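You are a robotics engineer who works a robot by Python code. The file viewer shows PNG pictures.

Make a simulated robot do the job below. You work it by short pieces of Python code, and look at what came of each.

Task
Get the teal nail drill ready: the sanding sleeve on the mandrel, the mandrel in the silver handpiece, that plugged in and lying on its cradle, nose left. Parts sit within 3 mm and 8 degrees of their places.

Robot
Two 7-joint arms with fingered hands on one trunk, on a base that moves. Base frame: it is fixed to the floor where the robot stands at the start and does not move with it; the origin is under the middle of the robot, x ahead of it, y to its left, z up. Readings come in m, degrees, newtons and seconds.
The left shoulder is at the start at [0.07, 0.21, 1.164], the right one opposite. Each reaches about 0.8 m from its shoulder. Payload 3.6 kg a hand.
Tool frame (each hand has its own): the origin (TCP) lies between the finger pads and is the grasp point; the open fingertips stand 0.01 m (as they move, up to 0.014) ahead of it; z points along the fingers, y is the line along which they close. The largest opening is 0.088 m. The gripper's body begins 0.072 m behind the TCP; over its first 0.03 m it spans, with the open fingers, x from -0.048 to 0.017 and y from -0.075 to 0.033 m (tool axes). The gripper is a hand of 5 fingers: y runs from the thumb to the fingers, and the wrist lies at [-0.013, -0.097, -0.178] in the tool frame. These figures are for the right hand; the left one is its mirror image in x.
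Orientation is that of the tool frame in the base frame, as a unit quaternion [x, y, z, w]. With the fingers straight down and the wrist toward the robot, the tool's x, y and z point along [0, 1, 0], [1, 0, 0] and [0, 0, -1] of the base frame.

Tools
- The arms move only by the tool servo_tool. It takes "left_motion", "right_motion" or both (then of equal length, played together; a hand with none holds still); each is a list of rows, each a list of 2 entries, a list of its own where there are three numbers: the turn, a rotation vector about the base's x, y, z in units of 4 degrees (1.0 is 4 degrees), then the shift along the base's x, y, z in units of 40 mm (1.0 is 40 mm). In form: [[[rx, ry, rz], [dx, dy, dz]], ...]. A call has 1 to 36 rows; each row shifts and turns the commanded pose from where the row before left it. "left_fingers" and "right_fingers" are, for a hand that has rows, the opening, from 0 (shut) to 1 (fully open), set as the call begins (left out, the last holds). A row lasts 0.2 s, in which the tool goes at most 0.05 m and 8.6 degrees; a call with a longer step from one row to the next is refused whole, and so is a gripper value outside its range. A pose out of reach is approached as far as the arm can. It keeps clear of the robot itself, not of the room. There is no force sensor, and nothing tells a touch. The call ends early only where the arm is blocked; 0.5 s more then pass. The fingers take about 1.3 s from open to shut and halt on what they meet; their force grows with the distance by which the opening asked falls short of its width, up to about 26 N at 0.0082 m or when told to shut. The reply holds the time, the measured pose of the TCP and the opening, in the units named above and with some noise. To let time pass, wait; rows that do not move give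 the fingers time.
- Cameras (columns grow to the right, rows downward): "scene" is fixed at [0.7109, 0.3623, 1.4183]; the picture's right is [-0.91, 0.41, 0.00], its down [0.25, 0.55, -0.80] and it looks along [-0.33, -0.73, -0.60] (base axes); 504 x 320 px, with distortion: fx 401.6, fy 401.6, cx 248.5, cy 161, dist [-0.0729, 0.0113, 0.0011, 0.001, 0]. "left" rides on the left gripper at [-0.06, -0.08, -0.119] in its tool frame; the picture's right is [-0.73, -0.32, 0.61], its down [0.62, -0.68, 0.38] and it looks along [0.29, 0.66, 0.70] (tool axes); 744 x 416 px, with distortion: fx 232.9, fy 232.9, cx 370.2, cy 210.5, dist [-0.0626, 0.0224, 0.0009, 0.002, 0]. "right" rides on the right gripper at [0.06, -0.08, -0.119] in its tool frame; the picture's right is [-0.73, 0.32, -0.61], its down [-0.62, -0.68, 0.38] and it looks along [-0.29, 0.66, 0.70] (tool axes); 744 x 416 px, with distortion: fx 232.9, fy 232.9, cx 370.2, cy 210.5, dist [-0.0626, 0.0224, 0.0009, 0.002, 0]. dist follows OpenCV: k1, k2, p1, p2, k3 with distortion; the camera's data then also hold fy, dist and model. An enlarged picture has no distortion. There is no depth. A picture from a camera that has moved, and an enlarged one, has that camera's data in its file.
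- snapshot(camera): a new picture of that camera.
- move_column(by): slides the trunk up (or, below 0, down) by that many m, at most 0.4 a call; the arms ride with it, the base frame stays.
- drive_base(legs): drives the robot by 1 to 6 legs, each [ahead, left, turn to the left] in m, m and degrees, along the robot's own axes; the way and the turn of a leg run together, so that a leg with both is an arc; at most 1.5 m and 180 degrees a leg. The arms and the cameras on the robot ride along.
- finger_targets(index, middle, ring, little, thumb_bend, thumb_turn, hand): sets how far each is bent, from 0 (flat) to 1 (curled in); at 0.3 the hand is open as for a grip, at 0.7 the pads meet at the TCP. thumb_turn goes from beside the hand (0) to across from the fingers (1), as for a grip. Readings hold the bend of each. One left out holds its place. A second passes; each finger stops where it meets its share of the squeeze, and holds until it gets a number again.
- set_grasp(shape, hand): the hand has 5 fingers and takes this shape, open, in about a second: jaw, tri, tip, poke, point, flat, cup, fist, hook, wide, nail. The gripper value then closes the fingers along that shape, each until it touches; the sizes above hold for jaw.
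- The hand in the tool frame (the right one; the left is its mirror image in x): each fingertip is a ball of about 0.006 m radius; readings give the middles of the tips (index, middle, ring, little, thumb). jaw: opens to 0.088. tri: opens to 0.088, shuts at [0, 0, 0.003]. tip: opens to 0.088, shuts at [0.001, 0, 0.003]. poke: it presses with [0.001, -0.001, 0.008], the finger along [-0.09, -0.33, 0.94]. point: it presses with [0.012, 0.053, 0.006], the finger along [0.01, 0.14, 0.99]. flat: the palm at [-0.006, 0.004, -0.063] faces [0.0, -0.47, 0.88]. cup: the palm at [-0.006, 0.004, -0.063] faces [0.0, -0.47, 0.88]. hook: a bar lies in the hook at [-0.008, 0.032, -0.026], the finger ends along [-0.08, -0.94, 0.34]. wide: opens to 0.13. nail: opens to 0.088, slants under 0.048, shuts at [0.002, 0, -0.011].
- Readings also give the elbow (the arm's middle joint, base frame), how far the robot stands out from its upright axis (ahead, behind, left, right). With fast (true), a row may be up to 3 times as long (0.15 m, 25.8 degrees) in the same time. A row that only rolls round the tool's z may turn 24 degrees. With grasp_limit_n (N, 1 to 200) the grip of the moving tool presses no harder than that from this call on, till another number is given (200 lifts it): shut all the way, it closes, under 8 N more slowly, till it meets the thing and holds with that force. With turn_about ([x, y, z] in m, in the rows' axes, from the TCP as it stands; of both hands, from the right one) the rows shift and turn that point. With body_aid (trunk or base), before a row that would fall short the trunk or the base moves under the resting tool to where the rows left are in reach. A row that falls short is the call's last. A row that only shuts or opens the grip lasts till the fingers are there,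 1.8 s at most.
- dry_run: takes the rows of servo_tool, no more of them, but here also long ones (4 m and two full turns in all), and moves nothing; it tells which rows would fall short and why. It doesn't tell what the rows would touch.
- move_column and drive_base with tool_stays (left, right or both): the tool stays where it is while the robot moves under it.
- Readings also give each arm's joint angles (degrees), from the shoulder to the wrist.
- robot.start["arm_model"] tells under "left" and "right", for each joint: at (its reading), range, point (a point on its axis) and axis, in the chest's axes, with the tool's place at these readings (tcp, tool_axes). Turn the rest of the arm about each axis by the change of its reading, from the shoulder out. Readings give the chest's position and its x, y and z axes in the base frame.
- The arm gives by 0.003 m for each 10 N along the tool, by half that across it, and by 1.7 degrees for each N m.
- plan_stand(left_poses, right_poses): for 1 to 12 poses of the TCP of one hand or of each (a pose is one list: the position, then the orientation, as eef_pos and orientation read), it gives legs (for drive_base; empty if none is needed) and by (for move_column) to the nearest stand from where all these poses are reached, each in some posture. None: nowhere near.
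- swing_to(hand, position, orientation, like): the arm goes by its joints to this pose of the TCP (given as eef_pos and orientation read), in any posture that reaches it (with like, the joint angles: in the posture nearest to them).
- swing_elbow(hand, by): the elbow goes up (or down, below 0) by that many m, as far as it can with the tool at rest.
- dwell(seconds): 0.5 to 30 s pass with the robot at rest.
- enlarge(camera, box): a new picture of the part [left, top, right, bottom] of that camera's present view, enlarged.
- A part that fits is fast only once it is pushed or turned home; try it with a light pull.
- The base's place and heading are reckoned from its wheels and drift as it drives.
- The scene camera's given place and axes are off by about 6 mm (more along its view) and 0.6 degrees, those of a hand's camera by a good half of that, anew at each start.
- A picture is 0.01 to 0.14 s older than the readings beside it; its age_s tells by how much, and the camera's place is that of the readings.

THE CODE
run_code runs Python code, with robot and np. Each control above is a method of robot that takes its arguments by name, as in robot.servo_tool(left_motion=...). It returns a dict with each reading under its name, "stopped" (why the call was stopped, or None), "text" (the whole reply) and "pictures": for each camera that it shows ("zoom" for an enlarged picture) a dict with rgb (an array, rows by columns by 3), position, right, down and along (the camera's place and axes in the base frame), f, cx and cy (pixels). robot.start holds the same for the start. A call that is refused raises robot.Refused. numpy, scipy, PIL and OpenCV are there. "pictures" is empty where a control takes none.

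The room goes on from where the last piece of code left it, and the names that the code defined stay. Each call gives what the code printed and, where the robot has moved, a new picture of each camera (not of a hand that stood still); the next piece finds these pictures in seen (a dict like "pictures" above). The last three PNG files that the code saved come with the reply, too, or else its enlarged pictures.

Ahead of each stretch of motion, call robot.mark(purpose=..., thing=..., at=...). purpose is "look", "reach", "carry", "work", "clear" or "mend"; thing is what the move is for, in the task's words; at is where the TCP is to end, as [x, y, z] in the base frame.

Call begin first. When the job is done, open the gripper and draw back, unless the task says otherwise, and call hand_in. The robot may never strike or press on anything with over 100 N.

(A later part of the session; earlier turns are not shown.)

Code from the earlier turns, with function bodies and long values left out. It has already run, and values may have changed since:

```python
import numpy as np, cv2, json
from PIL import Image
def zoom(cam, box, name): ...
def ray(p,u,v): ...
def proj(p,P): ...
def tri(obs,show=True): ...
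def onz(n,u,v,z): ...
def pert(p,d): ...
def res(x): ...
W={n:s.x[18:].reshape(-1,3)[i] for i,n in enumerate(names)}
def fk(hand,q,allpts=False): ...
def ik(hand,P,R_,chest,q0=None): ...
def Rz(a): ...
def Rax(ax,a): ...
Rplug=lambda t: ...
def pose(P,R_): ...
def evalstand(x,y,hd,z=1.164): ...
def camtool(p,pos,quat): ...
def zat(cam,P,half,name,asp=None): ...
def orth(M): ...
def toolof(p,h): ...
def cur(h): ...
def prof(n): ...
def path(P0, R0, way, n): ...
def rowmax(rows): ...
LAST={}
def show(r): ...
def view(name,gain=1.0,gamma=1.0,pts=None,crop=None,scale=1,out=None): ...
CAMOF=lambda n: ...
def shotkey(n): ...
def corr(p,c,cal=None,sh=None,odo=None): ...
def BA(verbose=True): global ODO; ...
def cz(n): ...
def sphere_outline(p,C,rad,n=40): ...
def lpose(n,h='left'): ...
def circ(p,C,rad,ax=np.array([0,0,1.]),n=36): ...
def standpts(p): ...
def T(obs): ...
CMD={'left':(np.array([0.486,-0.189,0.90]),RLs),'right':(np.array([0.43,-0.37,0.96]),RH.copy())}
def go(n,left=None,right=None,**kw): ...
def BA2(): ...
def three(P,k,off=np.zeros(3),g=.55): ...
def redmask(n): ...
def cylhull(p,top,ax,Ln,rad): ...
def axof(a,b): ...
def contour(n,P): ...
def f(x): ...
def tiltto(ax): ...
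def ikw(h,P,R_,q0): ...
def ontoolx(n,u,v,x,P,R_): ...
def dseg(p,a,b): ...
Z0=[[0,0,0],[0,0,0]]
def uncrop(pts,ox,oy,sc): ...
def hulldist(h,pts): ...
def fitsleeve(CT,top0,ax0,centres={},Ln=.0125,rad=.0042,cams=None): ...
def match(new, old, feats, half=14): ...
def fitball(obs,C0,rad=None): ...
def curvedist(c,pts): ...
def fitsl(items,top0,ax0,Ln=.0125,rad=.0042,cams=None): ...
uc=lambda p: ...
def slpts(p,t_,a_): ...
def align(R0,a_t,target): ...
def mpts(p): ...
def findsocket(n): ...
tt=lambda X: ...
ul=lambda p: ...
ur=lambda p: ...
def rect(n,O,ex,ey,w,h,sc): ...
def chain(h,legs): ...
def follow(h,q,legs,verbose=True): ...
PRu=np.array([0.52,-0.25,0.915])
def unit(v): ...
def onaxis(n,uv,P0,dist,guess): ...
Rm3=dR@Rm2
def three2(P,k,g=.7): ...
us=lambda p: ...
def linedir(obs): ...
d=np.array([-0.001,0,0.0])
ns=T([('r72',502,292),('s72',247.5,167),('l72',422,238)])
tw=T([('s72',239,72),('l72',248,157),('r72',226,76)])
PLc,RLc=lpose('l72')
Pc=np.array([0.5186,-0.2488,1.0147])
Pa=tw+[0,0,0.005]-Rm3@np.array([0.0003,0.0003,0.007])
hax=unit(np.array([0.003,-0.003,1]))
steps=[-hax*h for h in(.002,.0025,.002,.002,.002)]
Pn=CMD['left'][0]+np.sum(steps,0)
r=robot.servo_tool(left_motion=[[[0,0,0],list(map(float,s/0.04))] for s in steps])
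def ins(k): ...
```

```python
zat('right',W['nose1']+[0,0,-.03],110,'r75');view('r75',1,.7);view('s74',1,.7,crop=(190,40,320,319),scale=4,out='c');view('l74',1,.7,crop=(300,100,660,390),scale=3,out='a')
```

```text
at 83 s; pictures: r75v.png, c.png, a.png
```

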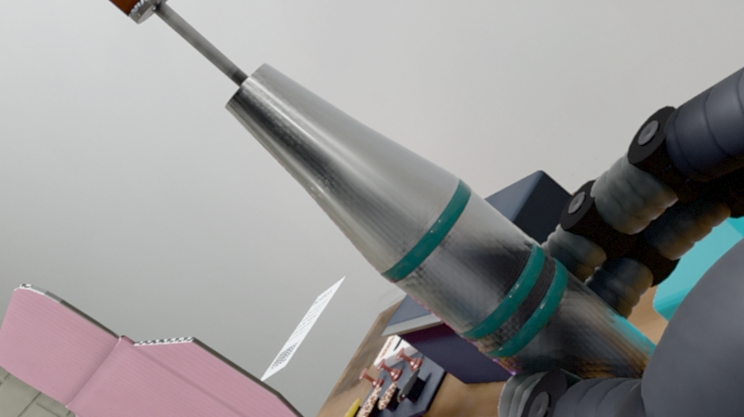

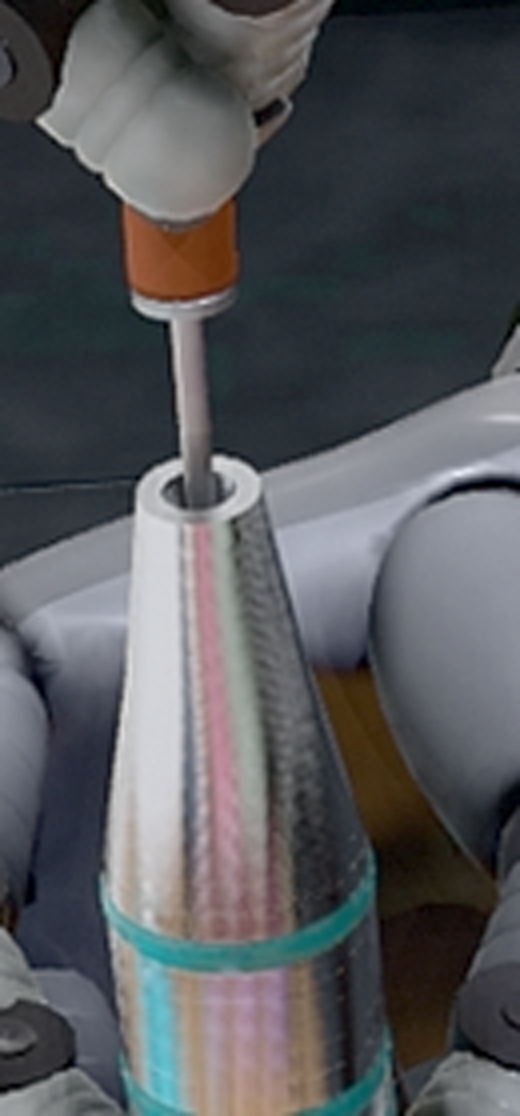

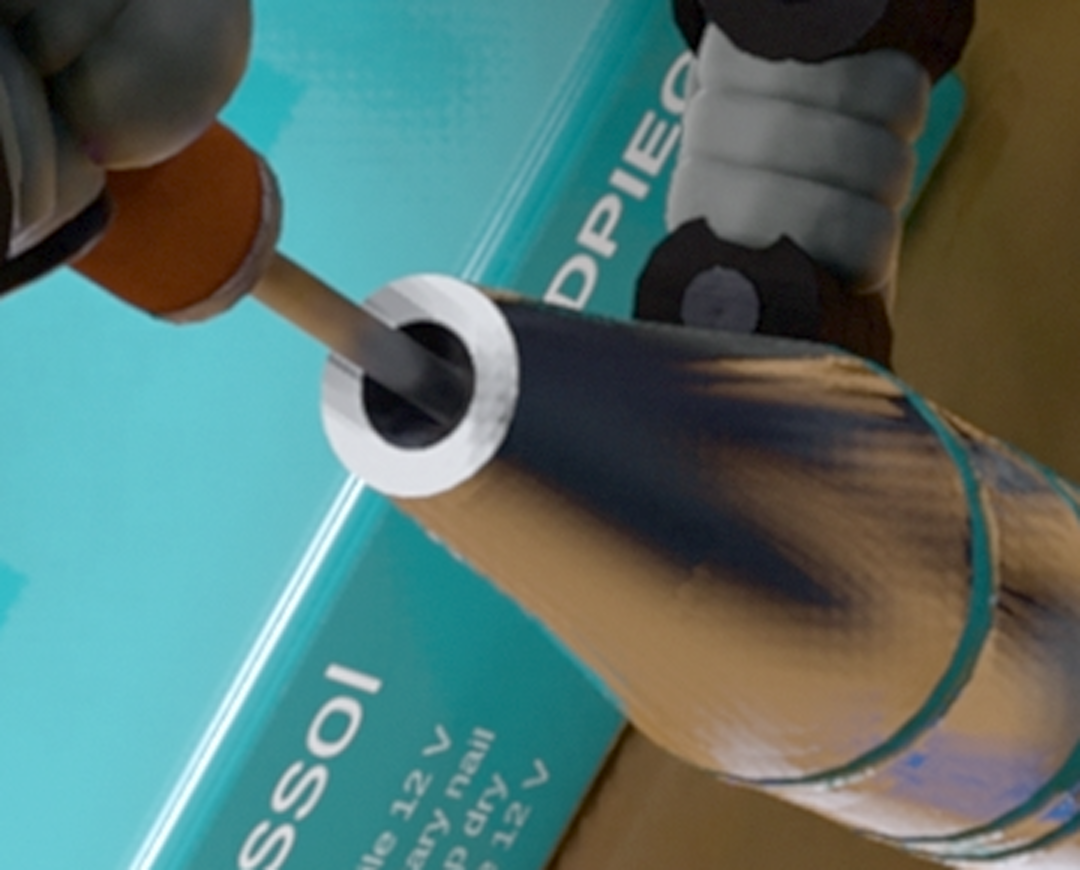

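```python
ul=lambda p:uncrop(p,300,100,3)
md=linedir([('r74',(398,185),(497,273)),('s74',*us([(186,322),(203,490)])),('l74',*ul([(262,270),(420,375)]))])
hd_=linedir([('r75',(245,85),(425,232)),('s74',*us([(199,489),(239,873)])),('l74',*ul([(420,385),(795,565)]))])
print('angle',np.degrees(np.arccos(md@hd_)))
ns=T([('r74',500.5,277),('s74',*us([(199,489)])[0]),('l74',*ul([(420,385)])[0])])
root=T([('r74',396,183),('s74',*us([(184,294)])[0])]);print('exposed shank',np.linalg.norm(root-ns)*1000)
tw2=root+md*0.015;PLc,RLc=lpose('l74');print('top',tw2,'in tool',RLc.T@(tw2-PLc))
r0=T([('r73',420,223),('s73',242,152.5)]);n0=T([('r73',553.5,328),('s73',246,207),('l73',515,272)]);print('before',np.linalg.norm(r0-n0)*1000)
```

```text
dir [-0.0134 -0.094   0.9955] res deg [ 0.15  0.12 -0.09]
dir [ 0.01   -0.0202  0.9997] res deg [ 0.14  0.11 -0.08]
angle 4.442045606664246
[ 0.5205 -0.2504  0.9856] res mm [np.float64(0.2), np.float64(0.7), np.float64(0.5)]
[ 0.5202 -0.2523  1.0029] res mm [np.float64(0.4), np.float64(0.4)]
exposed shank 17.37342473152453
top [ 0.52   -0.2538  1.0178] in tool [-0.0028  0.0027  0.0075]
[ 0.5186 -0.2507  1.0071] res mm [np.float64(0.0), np.float64(0.0)]
[ 0.5198 -0.2491  0.9873] res mm [np.float64(0.5), np.float64(0.6), np.float64(0.4)]
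before 19.922127736037567
at 83 s; pictures: none, as the robot has not moved
```

```python
steps=np.array([(0.0004,0.0018,0),(0.0003,0.0014,-0.0005),(0,0,-0.0015),(0,0,-0.002)])
Pn=CMD['left'][0]+np.sum(steps,0)
robot.mark(purpose='work',thing='mandrel',at=list(map(float,Pn)))
r=robot.servo_tool(left_motion=[[[0,0,0],list(map(float,s/0.04))] for s in steps]);show(r);CMD['left']=(Pn,Rm3);print(Pn,cur('left')[0],cur('right')[0])
ins(76)
```

```text
stopped None t 84.9
left [0.5211, -0.2466, 1.0221] [0.924, 0.382, 0.004, 0.007] gap 0.0 q [113.4, 22.3, -111.6, 104.6, 72.6, -52.1, 65.5] 
   tips [[-0.0085, -0.0011, 0.0029], [0.0081, -0.0031, 0.0008], [0.0204, -0.0028, -0.0552], [0.0306, -0.0046, -0.059], [-0.001, 0.0038, -0.0014]] [0.71, 0.73, 1.0, 1.0, 0.71, 1.0]
right [0.5216, -0.2492, 0.9123] [0.572, 0.416, 0.572, -0.415] gap 0.0165 q [34.9, 41.7, -63.2, 95.0, 19.1, 11.7, 120.3] 
   tips [[0.0058, 0.0135, 0.0026], [-0.0076, 0.0143, 0.0026], [-0.0206, -0.0033, -0.055], [-0.0311, -0.0042, -0.059], [-0.0004, -0.0149, 0.0021]] [0.62, 0.63, 1.0, 1.0, 0.61, 1.0]
chest [0.0272, -0.0634, 1.1653]
[ 0.5194 -0.2461  1.02  ] [ 0.5213 -0.2459  1.0211] [ 0.5216 -0.2498  0.9125]
at 85 s; pictures: scene, left, l76v.png, r76v.png, s76v.png
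```

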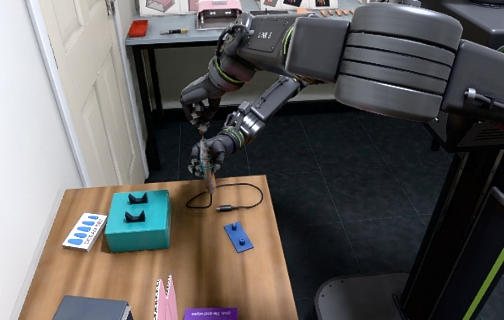

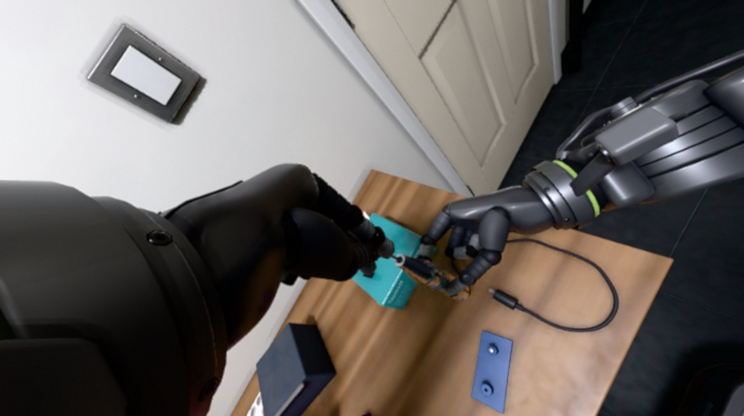

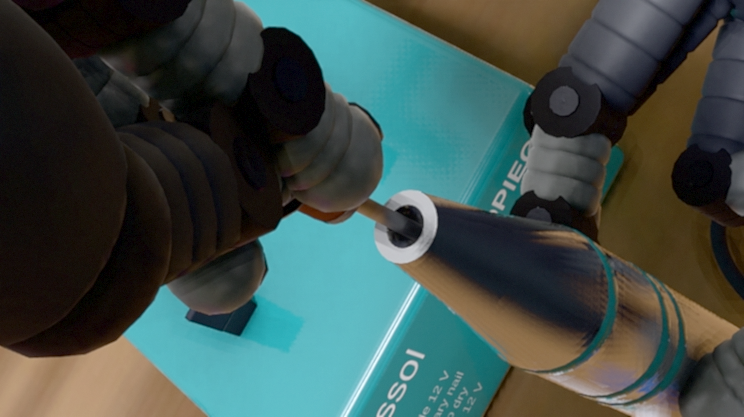

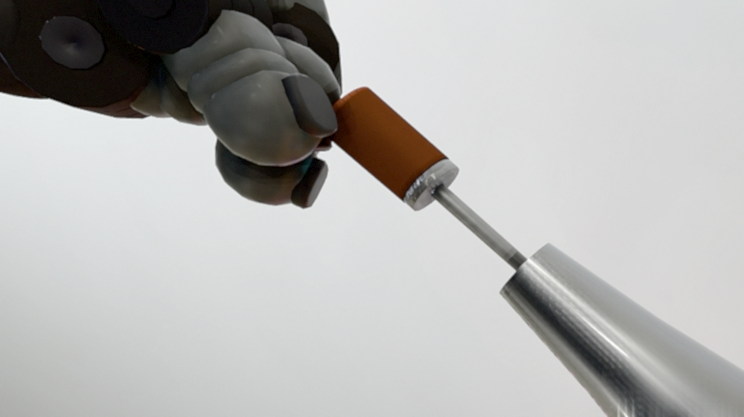

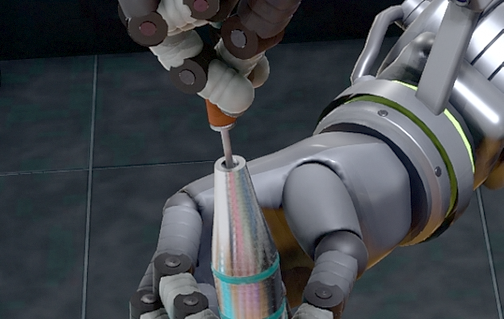

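```python
Pn=CMD['left'][0]+[0,-0.001,0.015]
robot.mark(purpose='work',thing='mandrel',at=list(map(float,Pn)))
r=go(4,left=[(Pn,Rm3)])
r=robot.set_grasp(shape='poke',hand='left');show(r)
zat('left',tw+[0,0,-0.005],75,'l77');zat('right',tw+[0,0,-.005],130,'r77');zat('scene',tw+[0,0,-0.0],62,'s77')
for c in 'lrs':view(c+'77',1,.7)
```

```text
left max row [0.0057 0.    ]
stopped None t 86.8
left [0.5213, -0.2476, 1.0349] [0.924, 0.382, 0.004, 0.006] gap 0.0 q [115.0, 22.1, -111.5, 104.1, 75.0, -52.3, 64.3] 
   tips [[-0.0076, 0.0017, 0.003], [0.008, -0.0052, -0.0002], [0.0213, -0.0033, -0.0532], [0.0317, -0.0056, -0.0575], [-0.0008, 0.0035, 0.0002]] [0.7, 0.74, 1.0, 1.0, 0.71, 1.0]
right [0.5202, -0.2501, 0.9138] [0.572, 0.416, 0.573, -0.415] gap 0.0167 q [34.8, 41.6, -63.1, 94.8, 19.1, 11.9, 120.3] 
   tips [[0.0058, 0.0135, 0.0026], [-0.0076, 0.0143, 0.0026], [-0.0206, -0.0033, -0.055], [-0.0311, -0.0042, -0.059], [0.0016, -0.0154, 0.0021]] [0.62, 0.63, 1.0, 1.0, 0.61, 1.0]
chest [0.0274, -0.0645, 1.1675]
stopped None t 88.4
left [0.5213, -0.2476, 1.035] [0.924, 0.382, 0.004, 0.007] gap 0.0 q [115.0, 22.1, -111.5, 104.1, 75.0, -52.3, 64.3] 
   tips [[-0.0008, 0.0046, 0.0048], [0.0073, -0.003, -0.0373], [0.0211, -0.0074, -0.0427], [0.0331, -0.0067, -0.0481], [-0.0101, -0.0004, -0.0328]] [0.67, 0.91, 0.92, 0.93, 1.0, 0.93]
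right [0.5202, -0.2501, 0.9138] [0.572, 0.417, 0.572, -0.414] gap 0.0167 q [34.8, 41.6, -63.1, 94.8, 19.1, 11.9, 120.3] 
   tips [[0.0058, 0.0135, 0.0026], [-0.0076, 0.0143, 0.0026], [-0.0206, -0.0033, -0.055], [-0.0311, -0.0042, -0.059], [-0.0007, -0.0148, 0.0017]] [0.62, 0.63, 1.0, 1.0, 0.61, 1.0]
chest [0.0273, -0.0644, 1.1675]
at 88 s; pictures: scene, left, l77v.png, r77v.png, s77v.png
```

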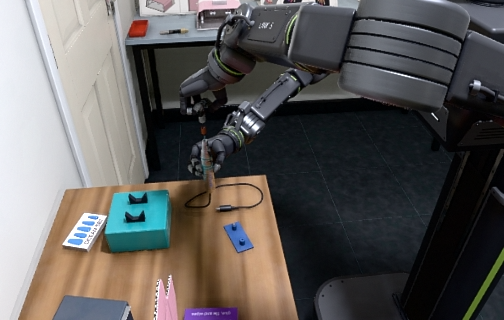

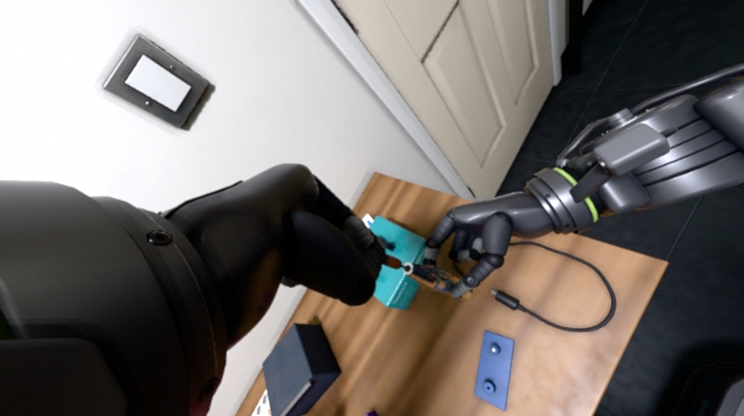

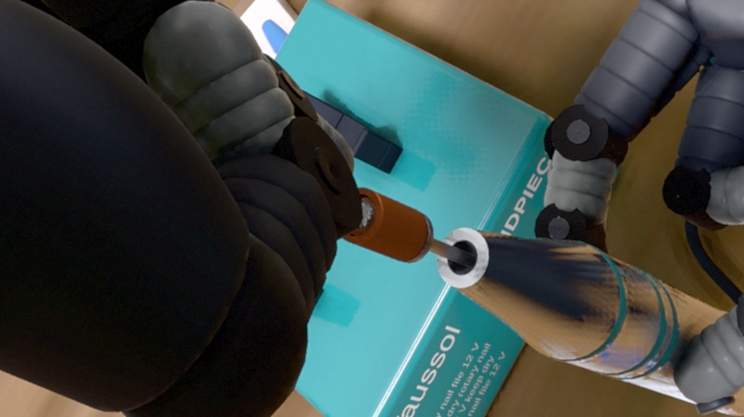

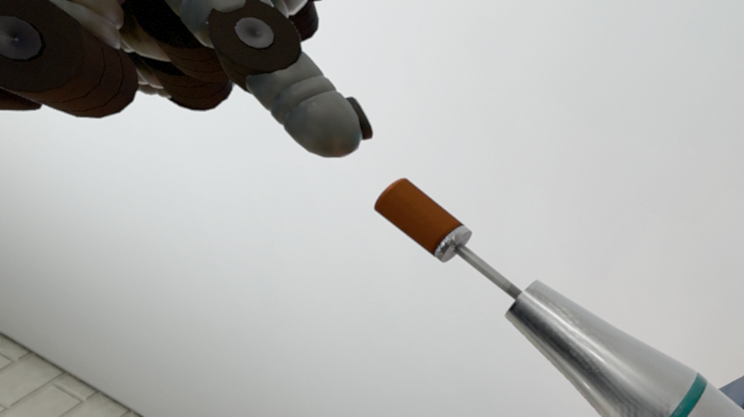

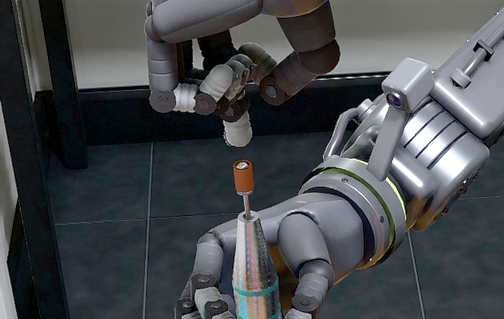

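```python
zat('right',W['nose1']+[0,0,-.02],120,'r78');zat('scene',tw+[0,0,-0.03],42,'s78');view('r78',1,.7);view('s78',1,.7,crop=(180,0,330,319),scale=3.5,out='c');view('r77',1,.7,crop=(220,0,560,330),scale=3,out='a')
```

```text
at 88 s; pictures: r78v.png, c.png, a.png
```

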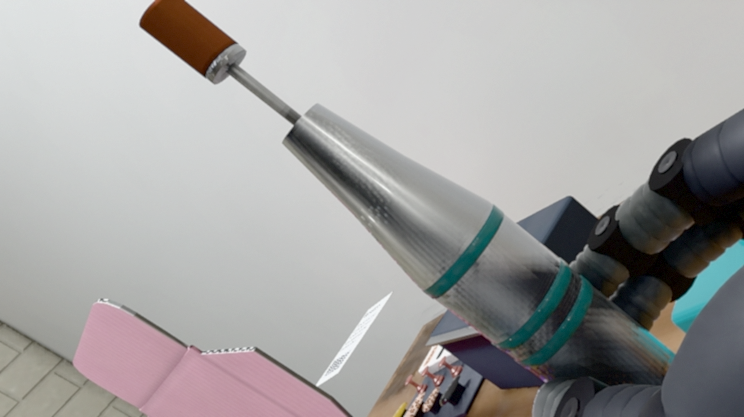

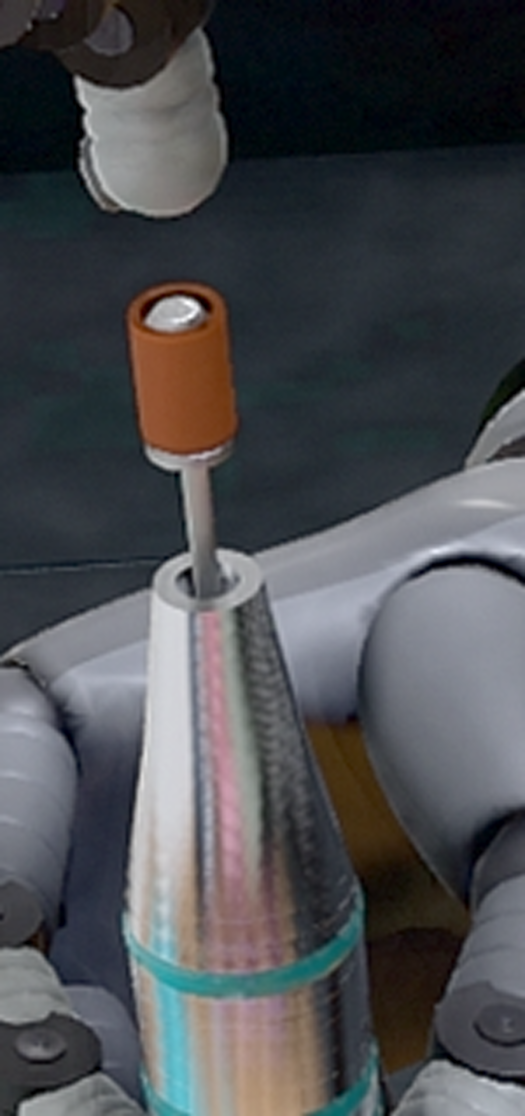

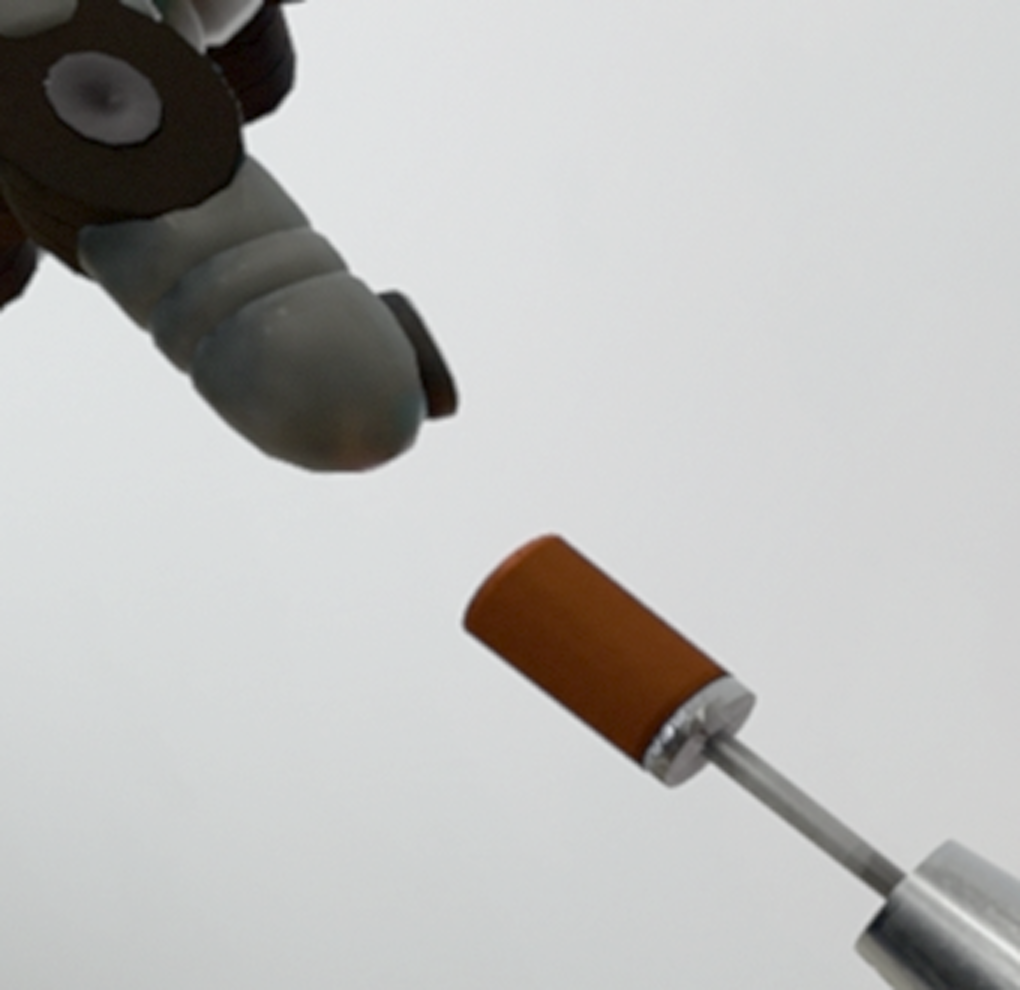

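```python
us=lambda p:uncrop(p,180,0,3.5);ur=lambda p:uncrop(p,220,0,3)
ball=T([('r77',*ur([(325,375)])[0]),('s78',*us([(160,152)])[0])])
tw3=T([('r77',*ur([(508,577)])[0]),('s78',*us([(176,311)])[0])])
ns=T([('r78',300.5,123),('s78',*us([(209,579)])[0]),('l77',463,257)])
root=T([('r77',*ur([(710,742)])[0]),('s78',*us([(191,448)])[0])])
hd_=linedir([('r78',(300.5,123),(464,252)),('s78',*us([(209,579),(243,905)]))])
md=unit(tw3-ns);print('mandrel dir',md,'exposed',np.linalg.norm(root-ns)*1000,np.linalg.norm(tw3-ns)*1000)
PLc,RLc=lpose('l77');PLc=(PLc+np.array(LAST['left_eef_pos']))/2
bt=Rm3.T@(ball-PLc);print('ball in tool',bt,'ball - top',ball-tw3)
fd=linedir([('r77',*ur([(150,170),(325,375)])),('s78',*us([(140,60),(160,152)]))]);print('finger dir (up) in tool',Rm3.T@fd)
```

```text
[ 0.5212 -0.2541  1.0287] res mm [np.float64(0.2), np.float64(0.2)]
[ 0.5227 -0.2492  1.0157] res mm [np.float64(0.6), np.float64(0.6)]
[ 0.5221 -0.2486  0.9864] res mm [np.float64(0.8), np.float64(0.4), np.float64(0.5)]
[ 0.5226 -0.2488  1.0012] res mm [np.float64(0.6), np.float64(0.6)]
dir [0.0153 0.0047 0.9999] res deg [-0.  0.]
mandrel dir [ 0.0177 -0.02    0.9996] exposed 14.759301603301164 29.245707459066388
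ball in tool [-0.0039  0.005   0.0056] ball - top [-0.0014 -0.0049  0.013 ]
dir [ 0.0497 -0.2535  0.9661] res deg [-0.  0.]
finger dir (up) in tool [-0.1417  0.2249 -0.964 ]
at 88 s; pictures: none, as the robot has not moved
```

```python
hax=unit(np.array([0.015,-0.003,1]))
dR=align(np.eye(3),fd,unit(np.array([0.022,-0.05,1])));Rm4=dR@Rm3
CMD['left']=(PLc.copy(),Rm3)
Pn=tw3+hax*0.008-dR@(ball-PLc)
robot.mark(purpose='work',thing='mandrel',at=list(map(float,Pn)))
r=go(5,left=[(Pn,Rm4)])
def ins(k):
    zat('left',tw3+[0,0,-0.015],62,'l%d'%k);zat('right',tw3+[0,0,-.010],100,'r%d'%k);zat('scene',tw3+[0,0,-0.02],42,'s%d'%k)
    view('l%d'%k,1,.7);view('r%d'%k,1,.7);view('s%d'%k,1,.7,crop=(180,0,330,319),scale=3.5,out='c')
ins(79)
```

```text
left max row [0.003  4.0773]
stopped None t 89.9
left [0.5227, -0.2407, 1.0295] [0.918, 0.381, -0.021, 0.106] gap 0.0 q [110.6, 30.0, -110.5, 111.9, 58.2, -45.6, 76.4] 
   tips [[-0.0019, -0.0001, 0.0033], [0.0075, -0.0035, -0.0386], [0.0212, -0.0063, -0.0462], [0.0308, -0.0074, -0.052], [-0.0052, -0.0019, -0.0334]] [0.71, 0.93, 0.95, 0.96, 1.0, 1.0]
right [0.5202, -0.2501, 0.9138] [0.572, 0.417, 0.572, -0.414] gap 0.0167 q [34.8, 41.6, -63.2, 94.8, 19.1, 11.9, 120.3] 
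   tips [[0.0058, 0.0135, 0.0026], [-0.0076, 0.0143, 0.0026], [-0.0206, -0.0033, -0.055], [-0.0311, -0.0042, -0.059], [-0.0007, -0.0148, 0.0017]] [0.62, 0.63, 1.0, 1.0, 0.61, 1.0]
chest [0.0273, -0.0643, 1.1675]
at 90 s; pictures: scene, left, l79v.png, r79v.png, c.png
```

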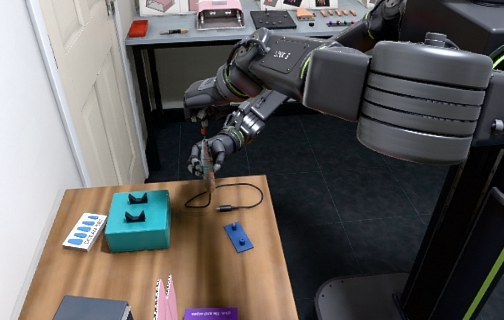

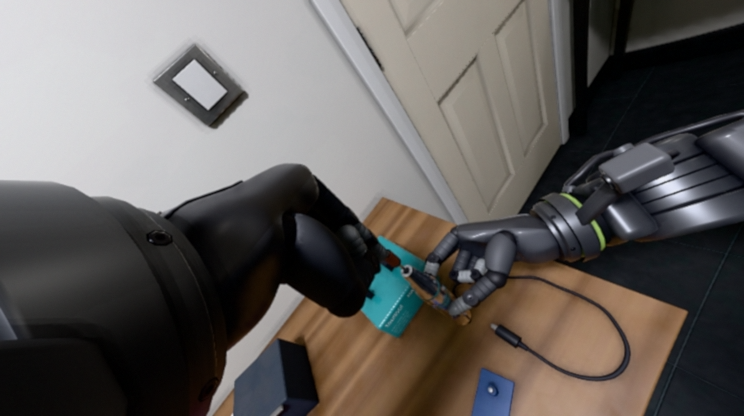

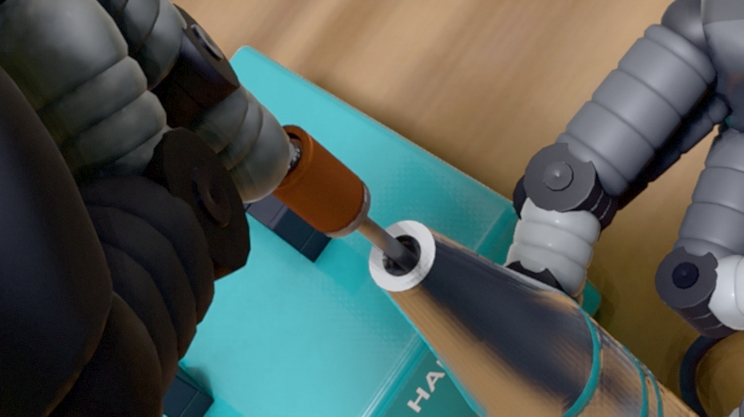

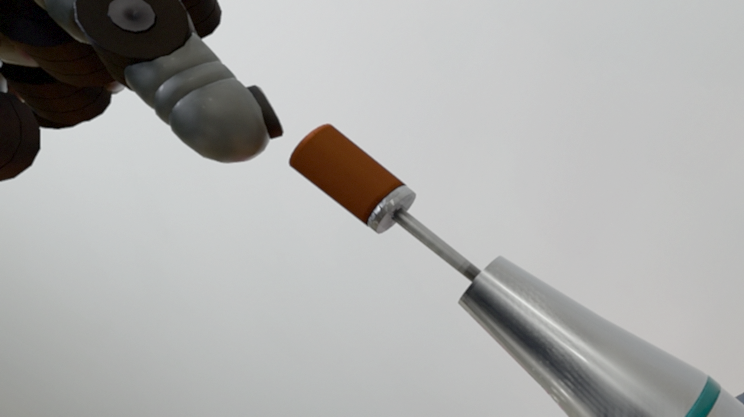

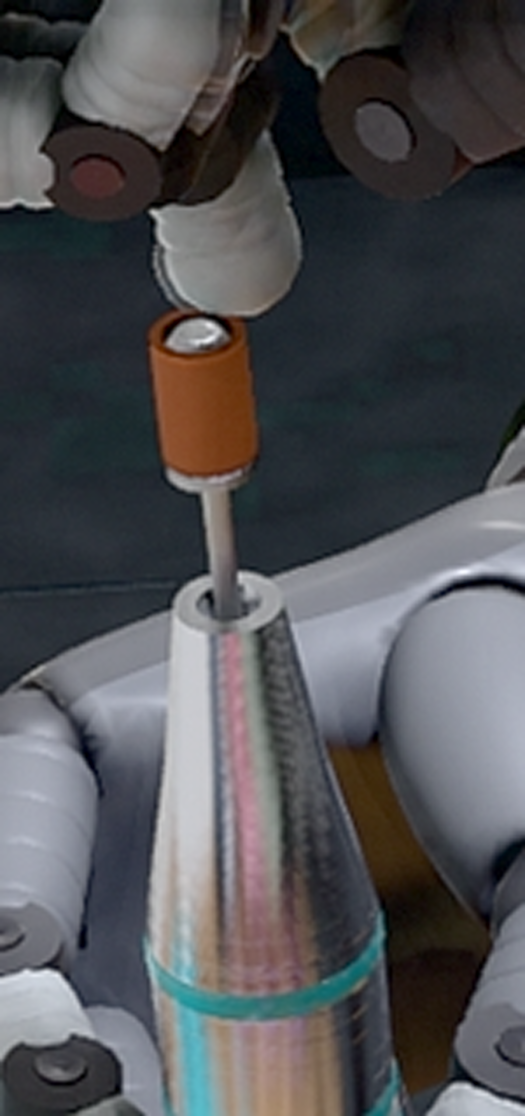

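```python
ball=T([('r79',229,122),('s79',*us([(234,254)])[0]),('l79',243,153)])
tw3=T([('r79',309,143),('s79',*us([(197,335)])[0]),('l79',284,154)])
d=ball-tw3;print('ball - top',d*1000,'lateral',(d-hax*(d@hax))*1000)
fd=linedir([('r79',(160,45),(229,122)),('s79',*us([(215,170),(234,254)]))])
```

```text
[ 0.5216 -0.2433  1.0263] res mm [np.float64(0.9), np.float64(1.3), np.float64(0.7)]
[ 0.5241 -0.2475  1.0167] res mm [np.float64(0.7), np.float64(1.2), np.float64(0.7)]
ball - top [-2.5645  4.1515  9.5779] lateral [-2.7073  4.1801  0.0532]
dir [ 0.0666 -0.2262  0.9718] res deg [-0.  0.]
at 90 s; pictures: none, as the robot has not moved
```

```python
steps=[np.array([0.0014,-0.0024,-0.0003]),np.array([0.0014,-0.0023,-0.0007])]+[-hax*h for h in(.0015,.002,.002,.002,.002,.002)]
Pn=CMD['left'][0]+np.sum(steps,0)
robot.mark(purpose='work',thing='mandrel',at=list(map(float,Pn)))
r=robot.servo_tool(left_motion=[[[0,0,0],list(map(float,s/0.04))] for s in steps]);show(r);CMD['left']=(Pn,Rm4);print(Pn,cur('left')[0],cur('right')[0])
ins(80)
```

```text
stopped None t 92.1
left [0.5259, -0.2464, 1.0158] [0.918, 0.381, -0.021, 0.106] gap 0.0 q [108.5, 29.1, -110.6, 110.7, 56.0, -45.2, 77.2] 
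   tips [[-0.0014, 0.0012, 0.0034], [0.0075, -0.0035, -0.0386], [0.0212, -0.0063, -0.0462], [0.0308, -0.0074, -0.052], [-0.0052, -0.0019, -0.0334]] [0.71, 0.93, 0.95, 0.96, 1.0, 1.0]
right [0.5202, -0.2501, 0.9138] [0.572, 0.416, 0.573, -0.415] gap 0.0158 q [34.8, 41.6, -63.1, 94.8, 19.1, 11.9, 120.2] 
   tips [[0.0075, 0.0131, 0.003], [-0.0073, 0.0133, 0.0034], [-0.0206, -0.0033, -0.055], [-0.0311, -0.0042, -0.059], [0.0003, -0.0154, 0.0018]] [0.64, 0.64, 1.0, 1.0, 0.61, 1.0]
chest [0.0274, -0.0643, 1.1675]
[ 0.5245 -0.2466  1.0153] [ 0.5239 -0.246   1.0152] [ 0.522  -0.2513  0.9142]
at 92 s; pictures: scene, left, l80v.png, r80v.png, c.png
```

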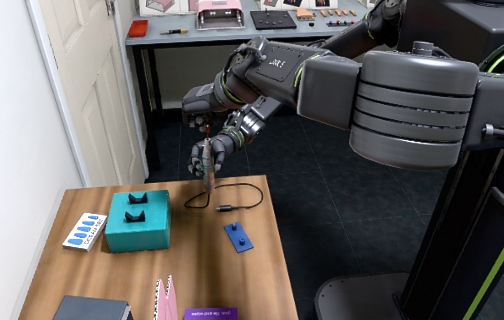

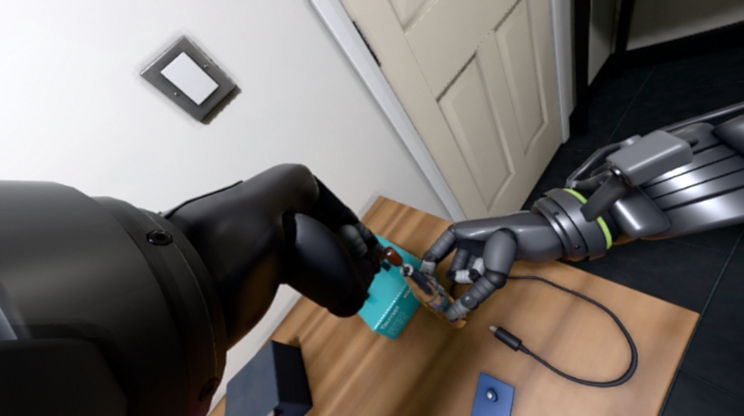

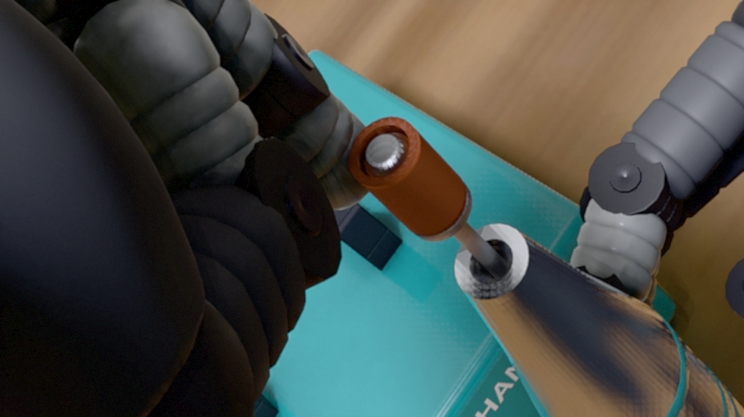

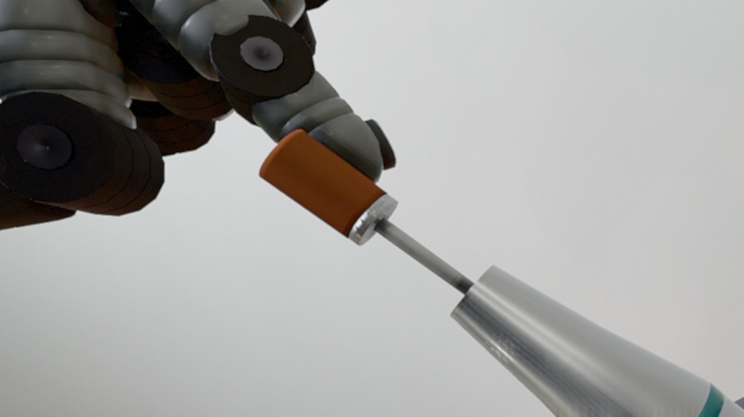

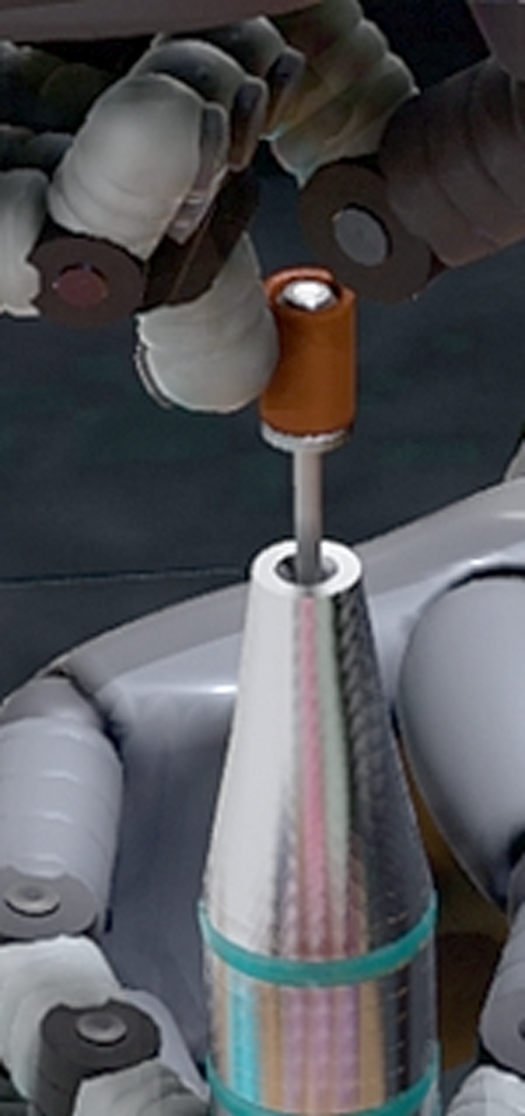

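```python
Pn=CMD['left'][0]+[0.002,0.002,0.032]
robot.mark(purpose='mend',thing='mandrel',at=list(map(float,Pn)))
r=go(5,left=[(CMD['left'][0]+[0.002,0.001,0.008],Rm4),(Pn,Rm4)])
r=robot.set_grasp(shape='flat',hand='left');show(r)
zat('right',PRu+[0,0,0.05],130,'r81');zat('scene',PRu+[0,0,0.04],55,'s81');view('r81',1,.7);view('s81',1,.7)
```

```text
left max row [0.011 0.   ]
stopped None t 93.5
left [0.5274, -0.2451, 1.0476] [0.919, 0.379, -0.022, 0.106] gap 0.0 q [113.2, 29.5, -109.9, 110.2, 63.3, -45.4, 73.3] 
   tips [[-0.0014, 0.0012, 0.0034], [0.0075, -0.0035, -0.0386], [0.0212, -0.0063, -0.0462], [0.0308, -0.0074, -0.052], [-0.0052, -0.0019, -0.0334]] [0.71, 0.93, 0.95, 0.96, 1.0, 1.0]
right [0.5203, -0.25, 0.9138] [0.572, 0.417, 0.572, -0.414] gap 0.0165 q [35.0, 41.8, -63.1, 95.2, 19.2, 11.6, 120.4] 
   tips [[0.0067, 0.0143, 0.0036], [-0.0073, 0.0133, 0.0034], [-0.0206, -0.0033, -0.055], [-0.0311, -0.0042, -0.059], [0.0019, -0.0153, 0.002]] [0.63, 0.64, 1.0, 1.0, 0.61, 1.0]
chest [0.028, -0.0634, 1.166]
stopped None t 94.4
left [0.527, -0.2455, 1.0475] [0.919, 0.379, -0.022, 0.105] gap 0.0803 q [113.2, 29.5, -109.9, 110.2, 63.2, -45.5, 73.3] 
   tips [[-0.0094, 0.0784, -0.0188], [0.009, 0.0816, -0.0107], [0.027, 0.0775, -0.016], [0.0461, 0.0558, -0.0229], [-0.0378, 0.0456, -0.0397]] [0.02, 0.05, 0.05, 0.16, 0.34, 0.06]
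right [0.5202, -0.25, 0.9138] [0.572, 0.417, 0.572, -0.414] gap 0.0166 q [35.0, 41.8, -63.1, 95.2, 19.2, 11.6, 120.4] 
   tips [[0.0067, 0.0143, 0.0036], [-0.0073, 0.0133, 0.0034], [-0.0206, -0.0033, -0.055], [-0.0311, -0.0042, -0.059], [0.0019, -0.0146, 0.0025]] [0.63, 0.64, 1.0, 1.0, 0.61, 1.0]
chest [0.0281, -0.0634, 1.166]
at 94 s; pictures: scene, left, s81.png, r81v.png, s81v.png
```

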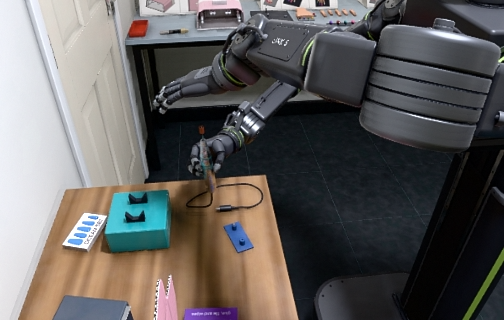

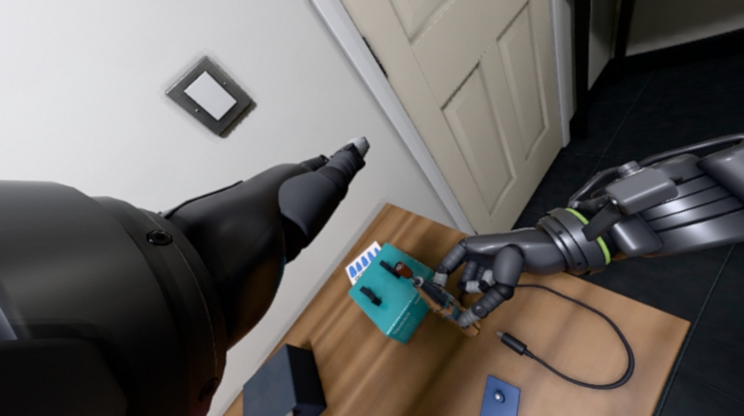

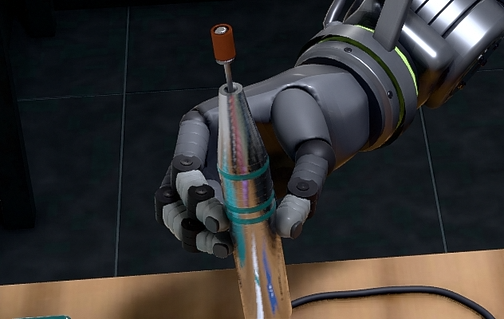

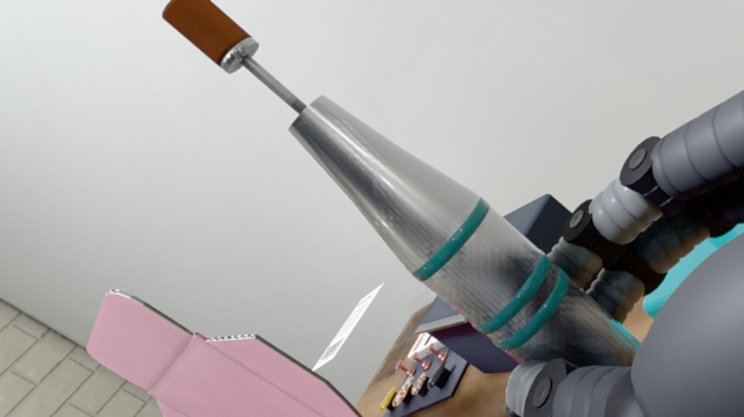

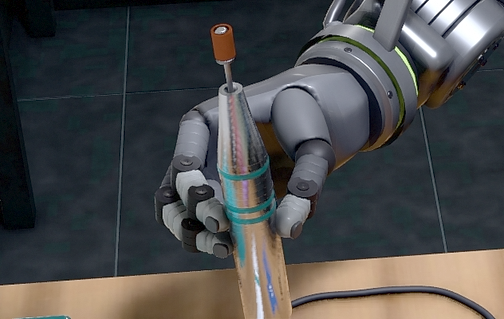

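```python
zat('left',tw3+[0,0,-0.03],75,'l81');view('l81',1,.7)
PLc,RLc=lpose('l81');palm=PLc+RLc@np.array([0.006,0.004,-0.063])
zat('right',palm+[0,0,-0.02],170,'r82');view('r82',1,.5,[proj(cz('r82'),palm)])
zat('scene',palm,80,'s82');view('s82',1,.6,[proj(cz('s82'),palm)])
```

```text
at 94 s; pictures: r82v.png, s82.png, s82v.png
```

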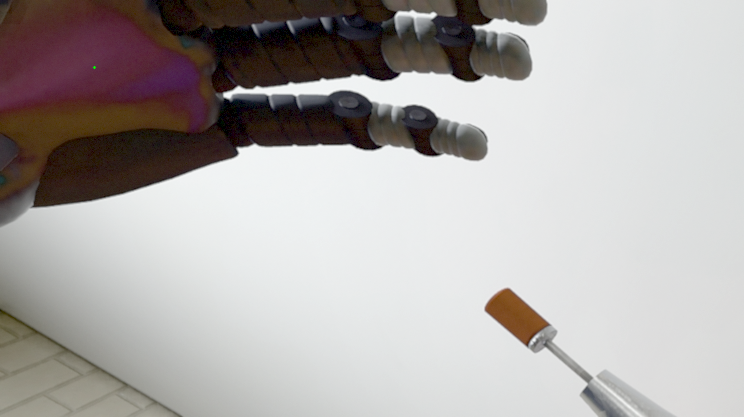

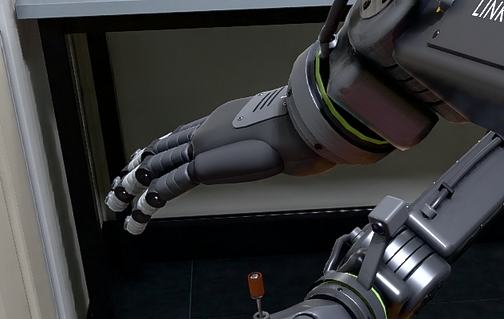

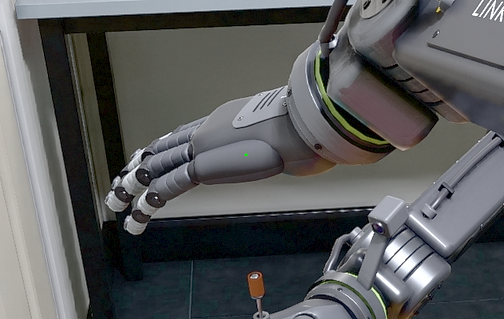

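```python
import inspect
for c in ['scene','left','right']:
    p=robot.snapshot(camera=c)['pictures'][c]
    Image.fromarray(cv2.resize(p['rgb'],None,fx=2 if c=='scene' else 1.5,fy=2 if c=='scene' else 1.5,interpolation=cv2.INTER_CUBIC)).save(c+'_now.png')
```

```text
at 94 s; pictures: scene_now.png, left_now.png, right_now.png
```

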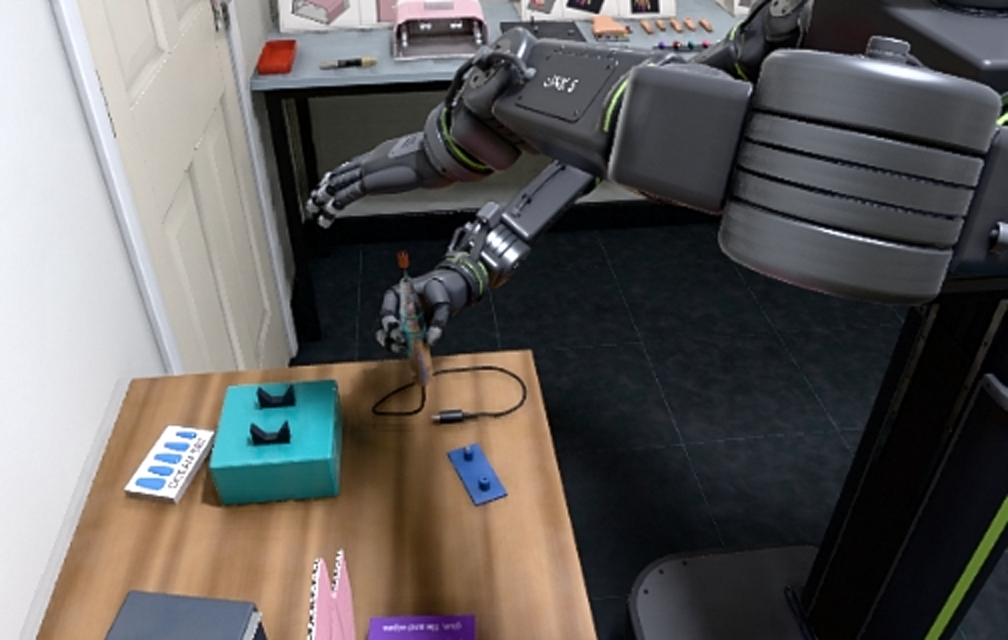

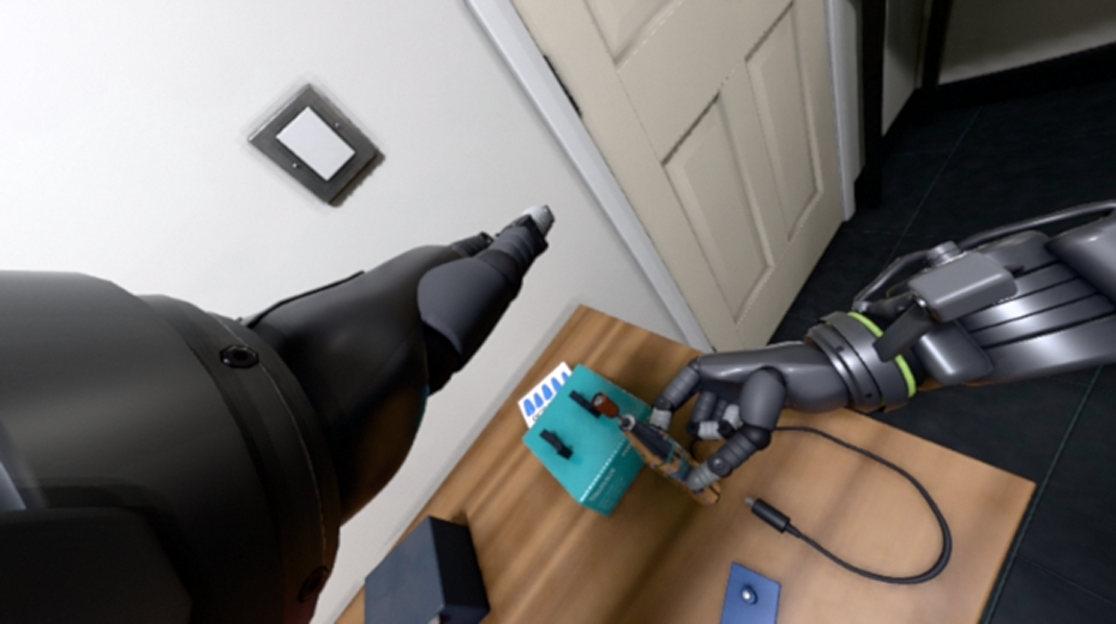

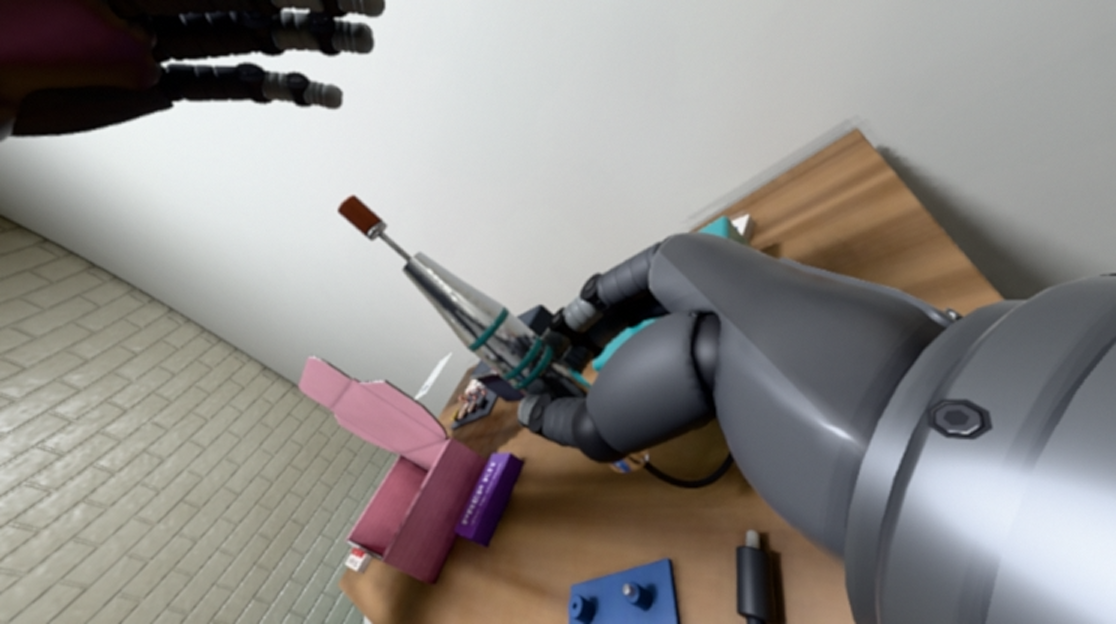

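```python
P=np.array([0.528,-0.25,0.975])
zat('scene',[0.524,-0.25,0.935],65,'s83');zat('right',P,110,'r83');zat('left',P,90,'l83')
for n in ['s83','r83','l83']: view(n,1.2,0.8,scale=2)
```

```text
at 94 s; pictures: s83v.png, r83v.png, l83v.png
```

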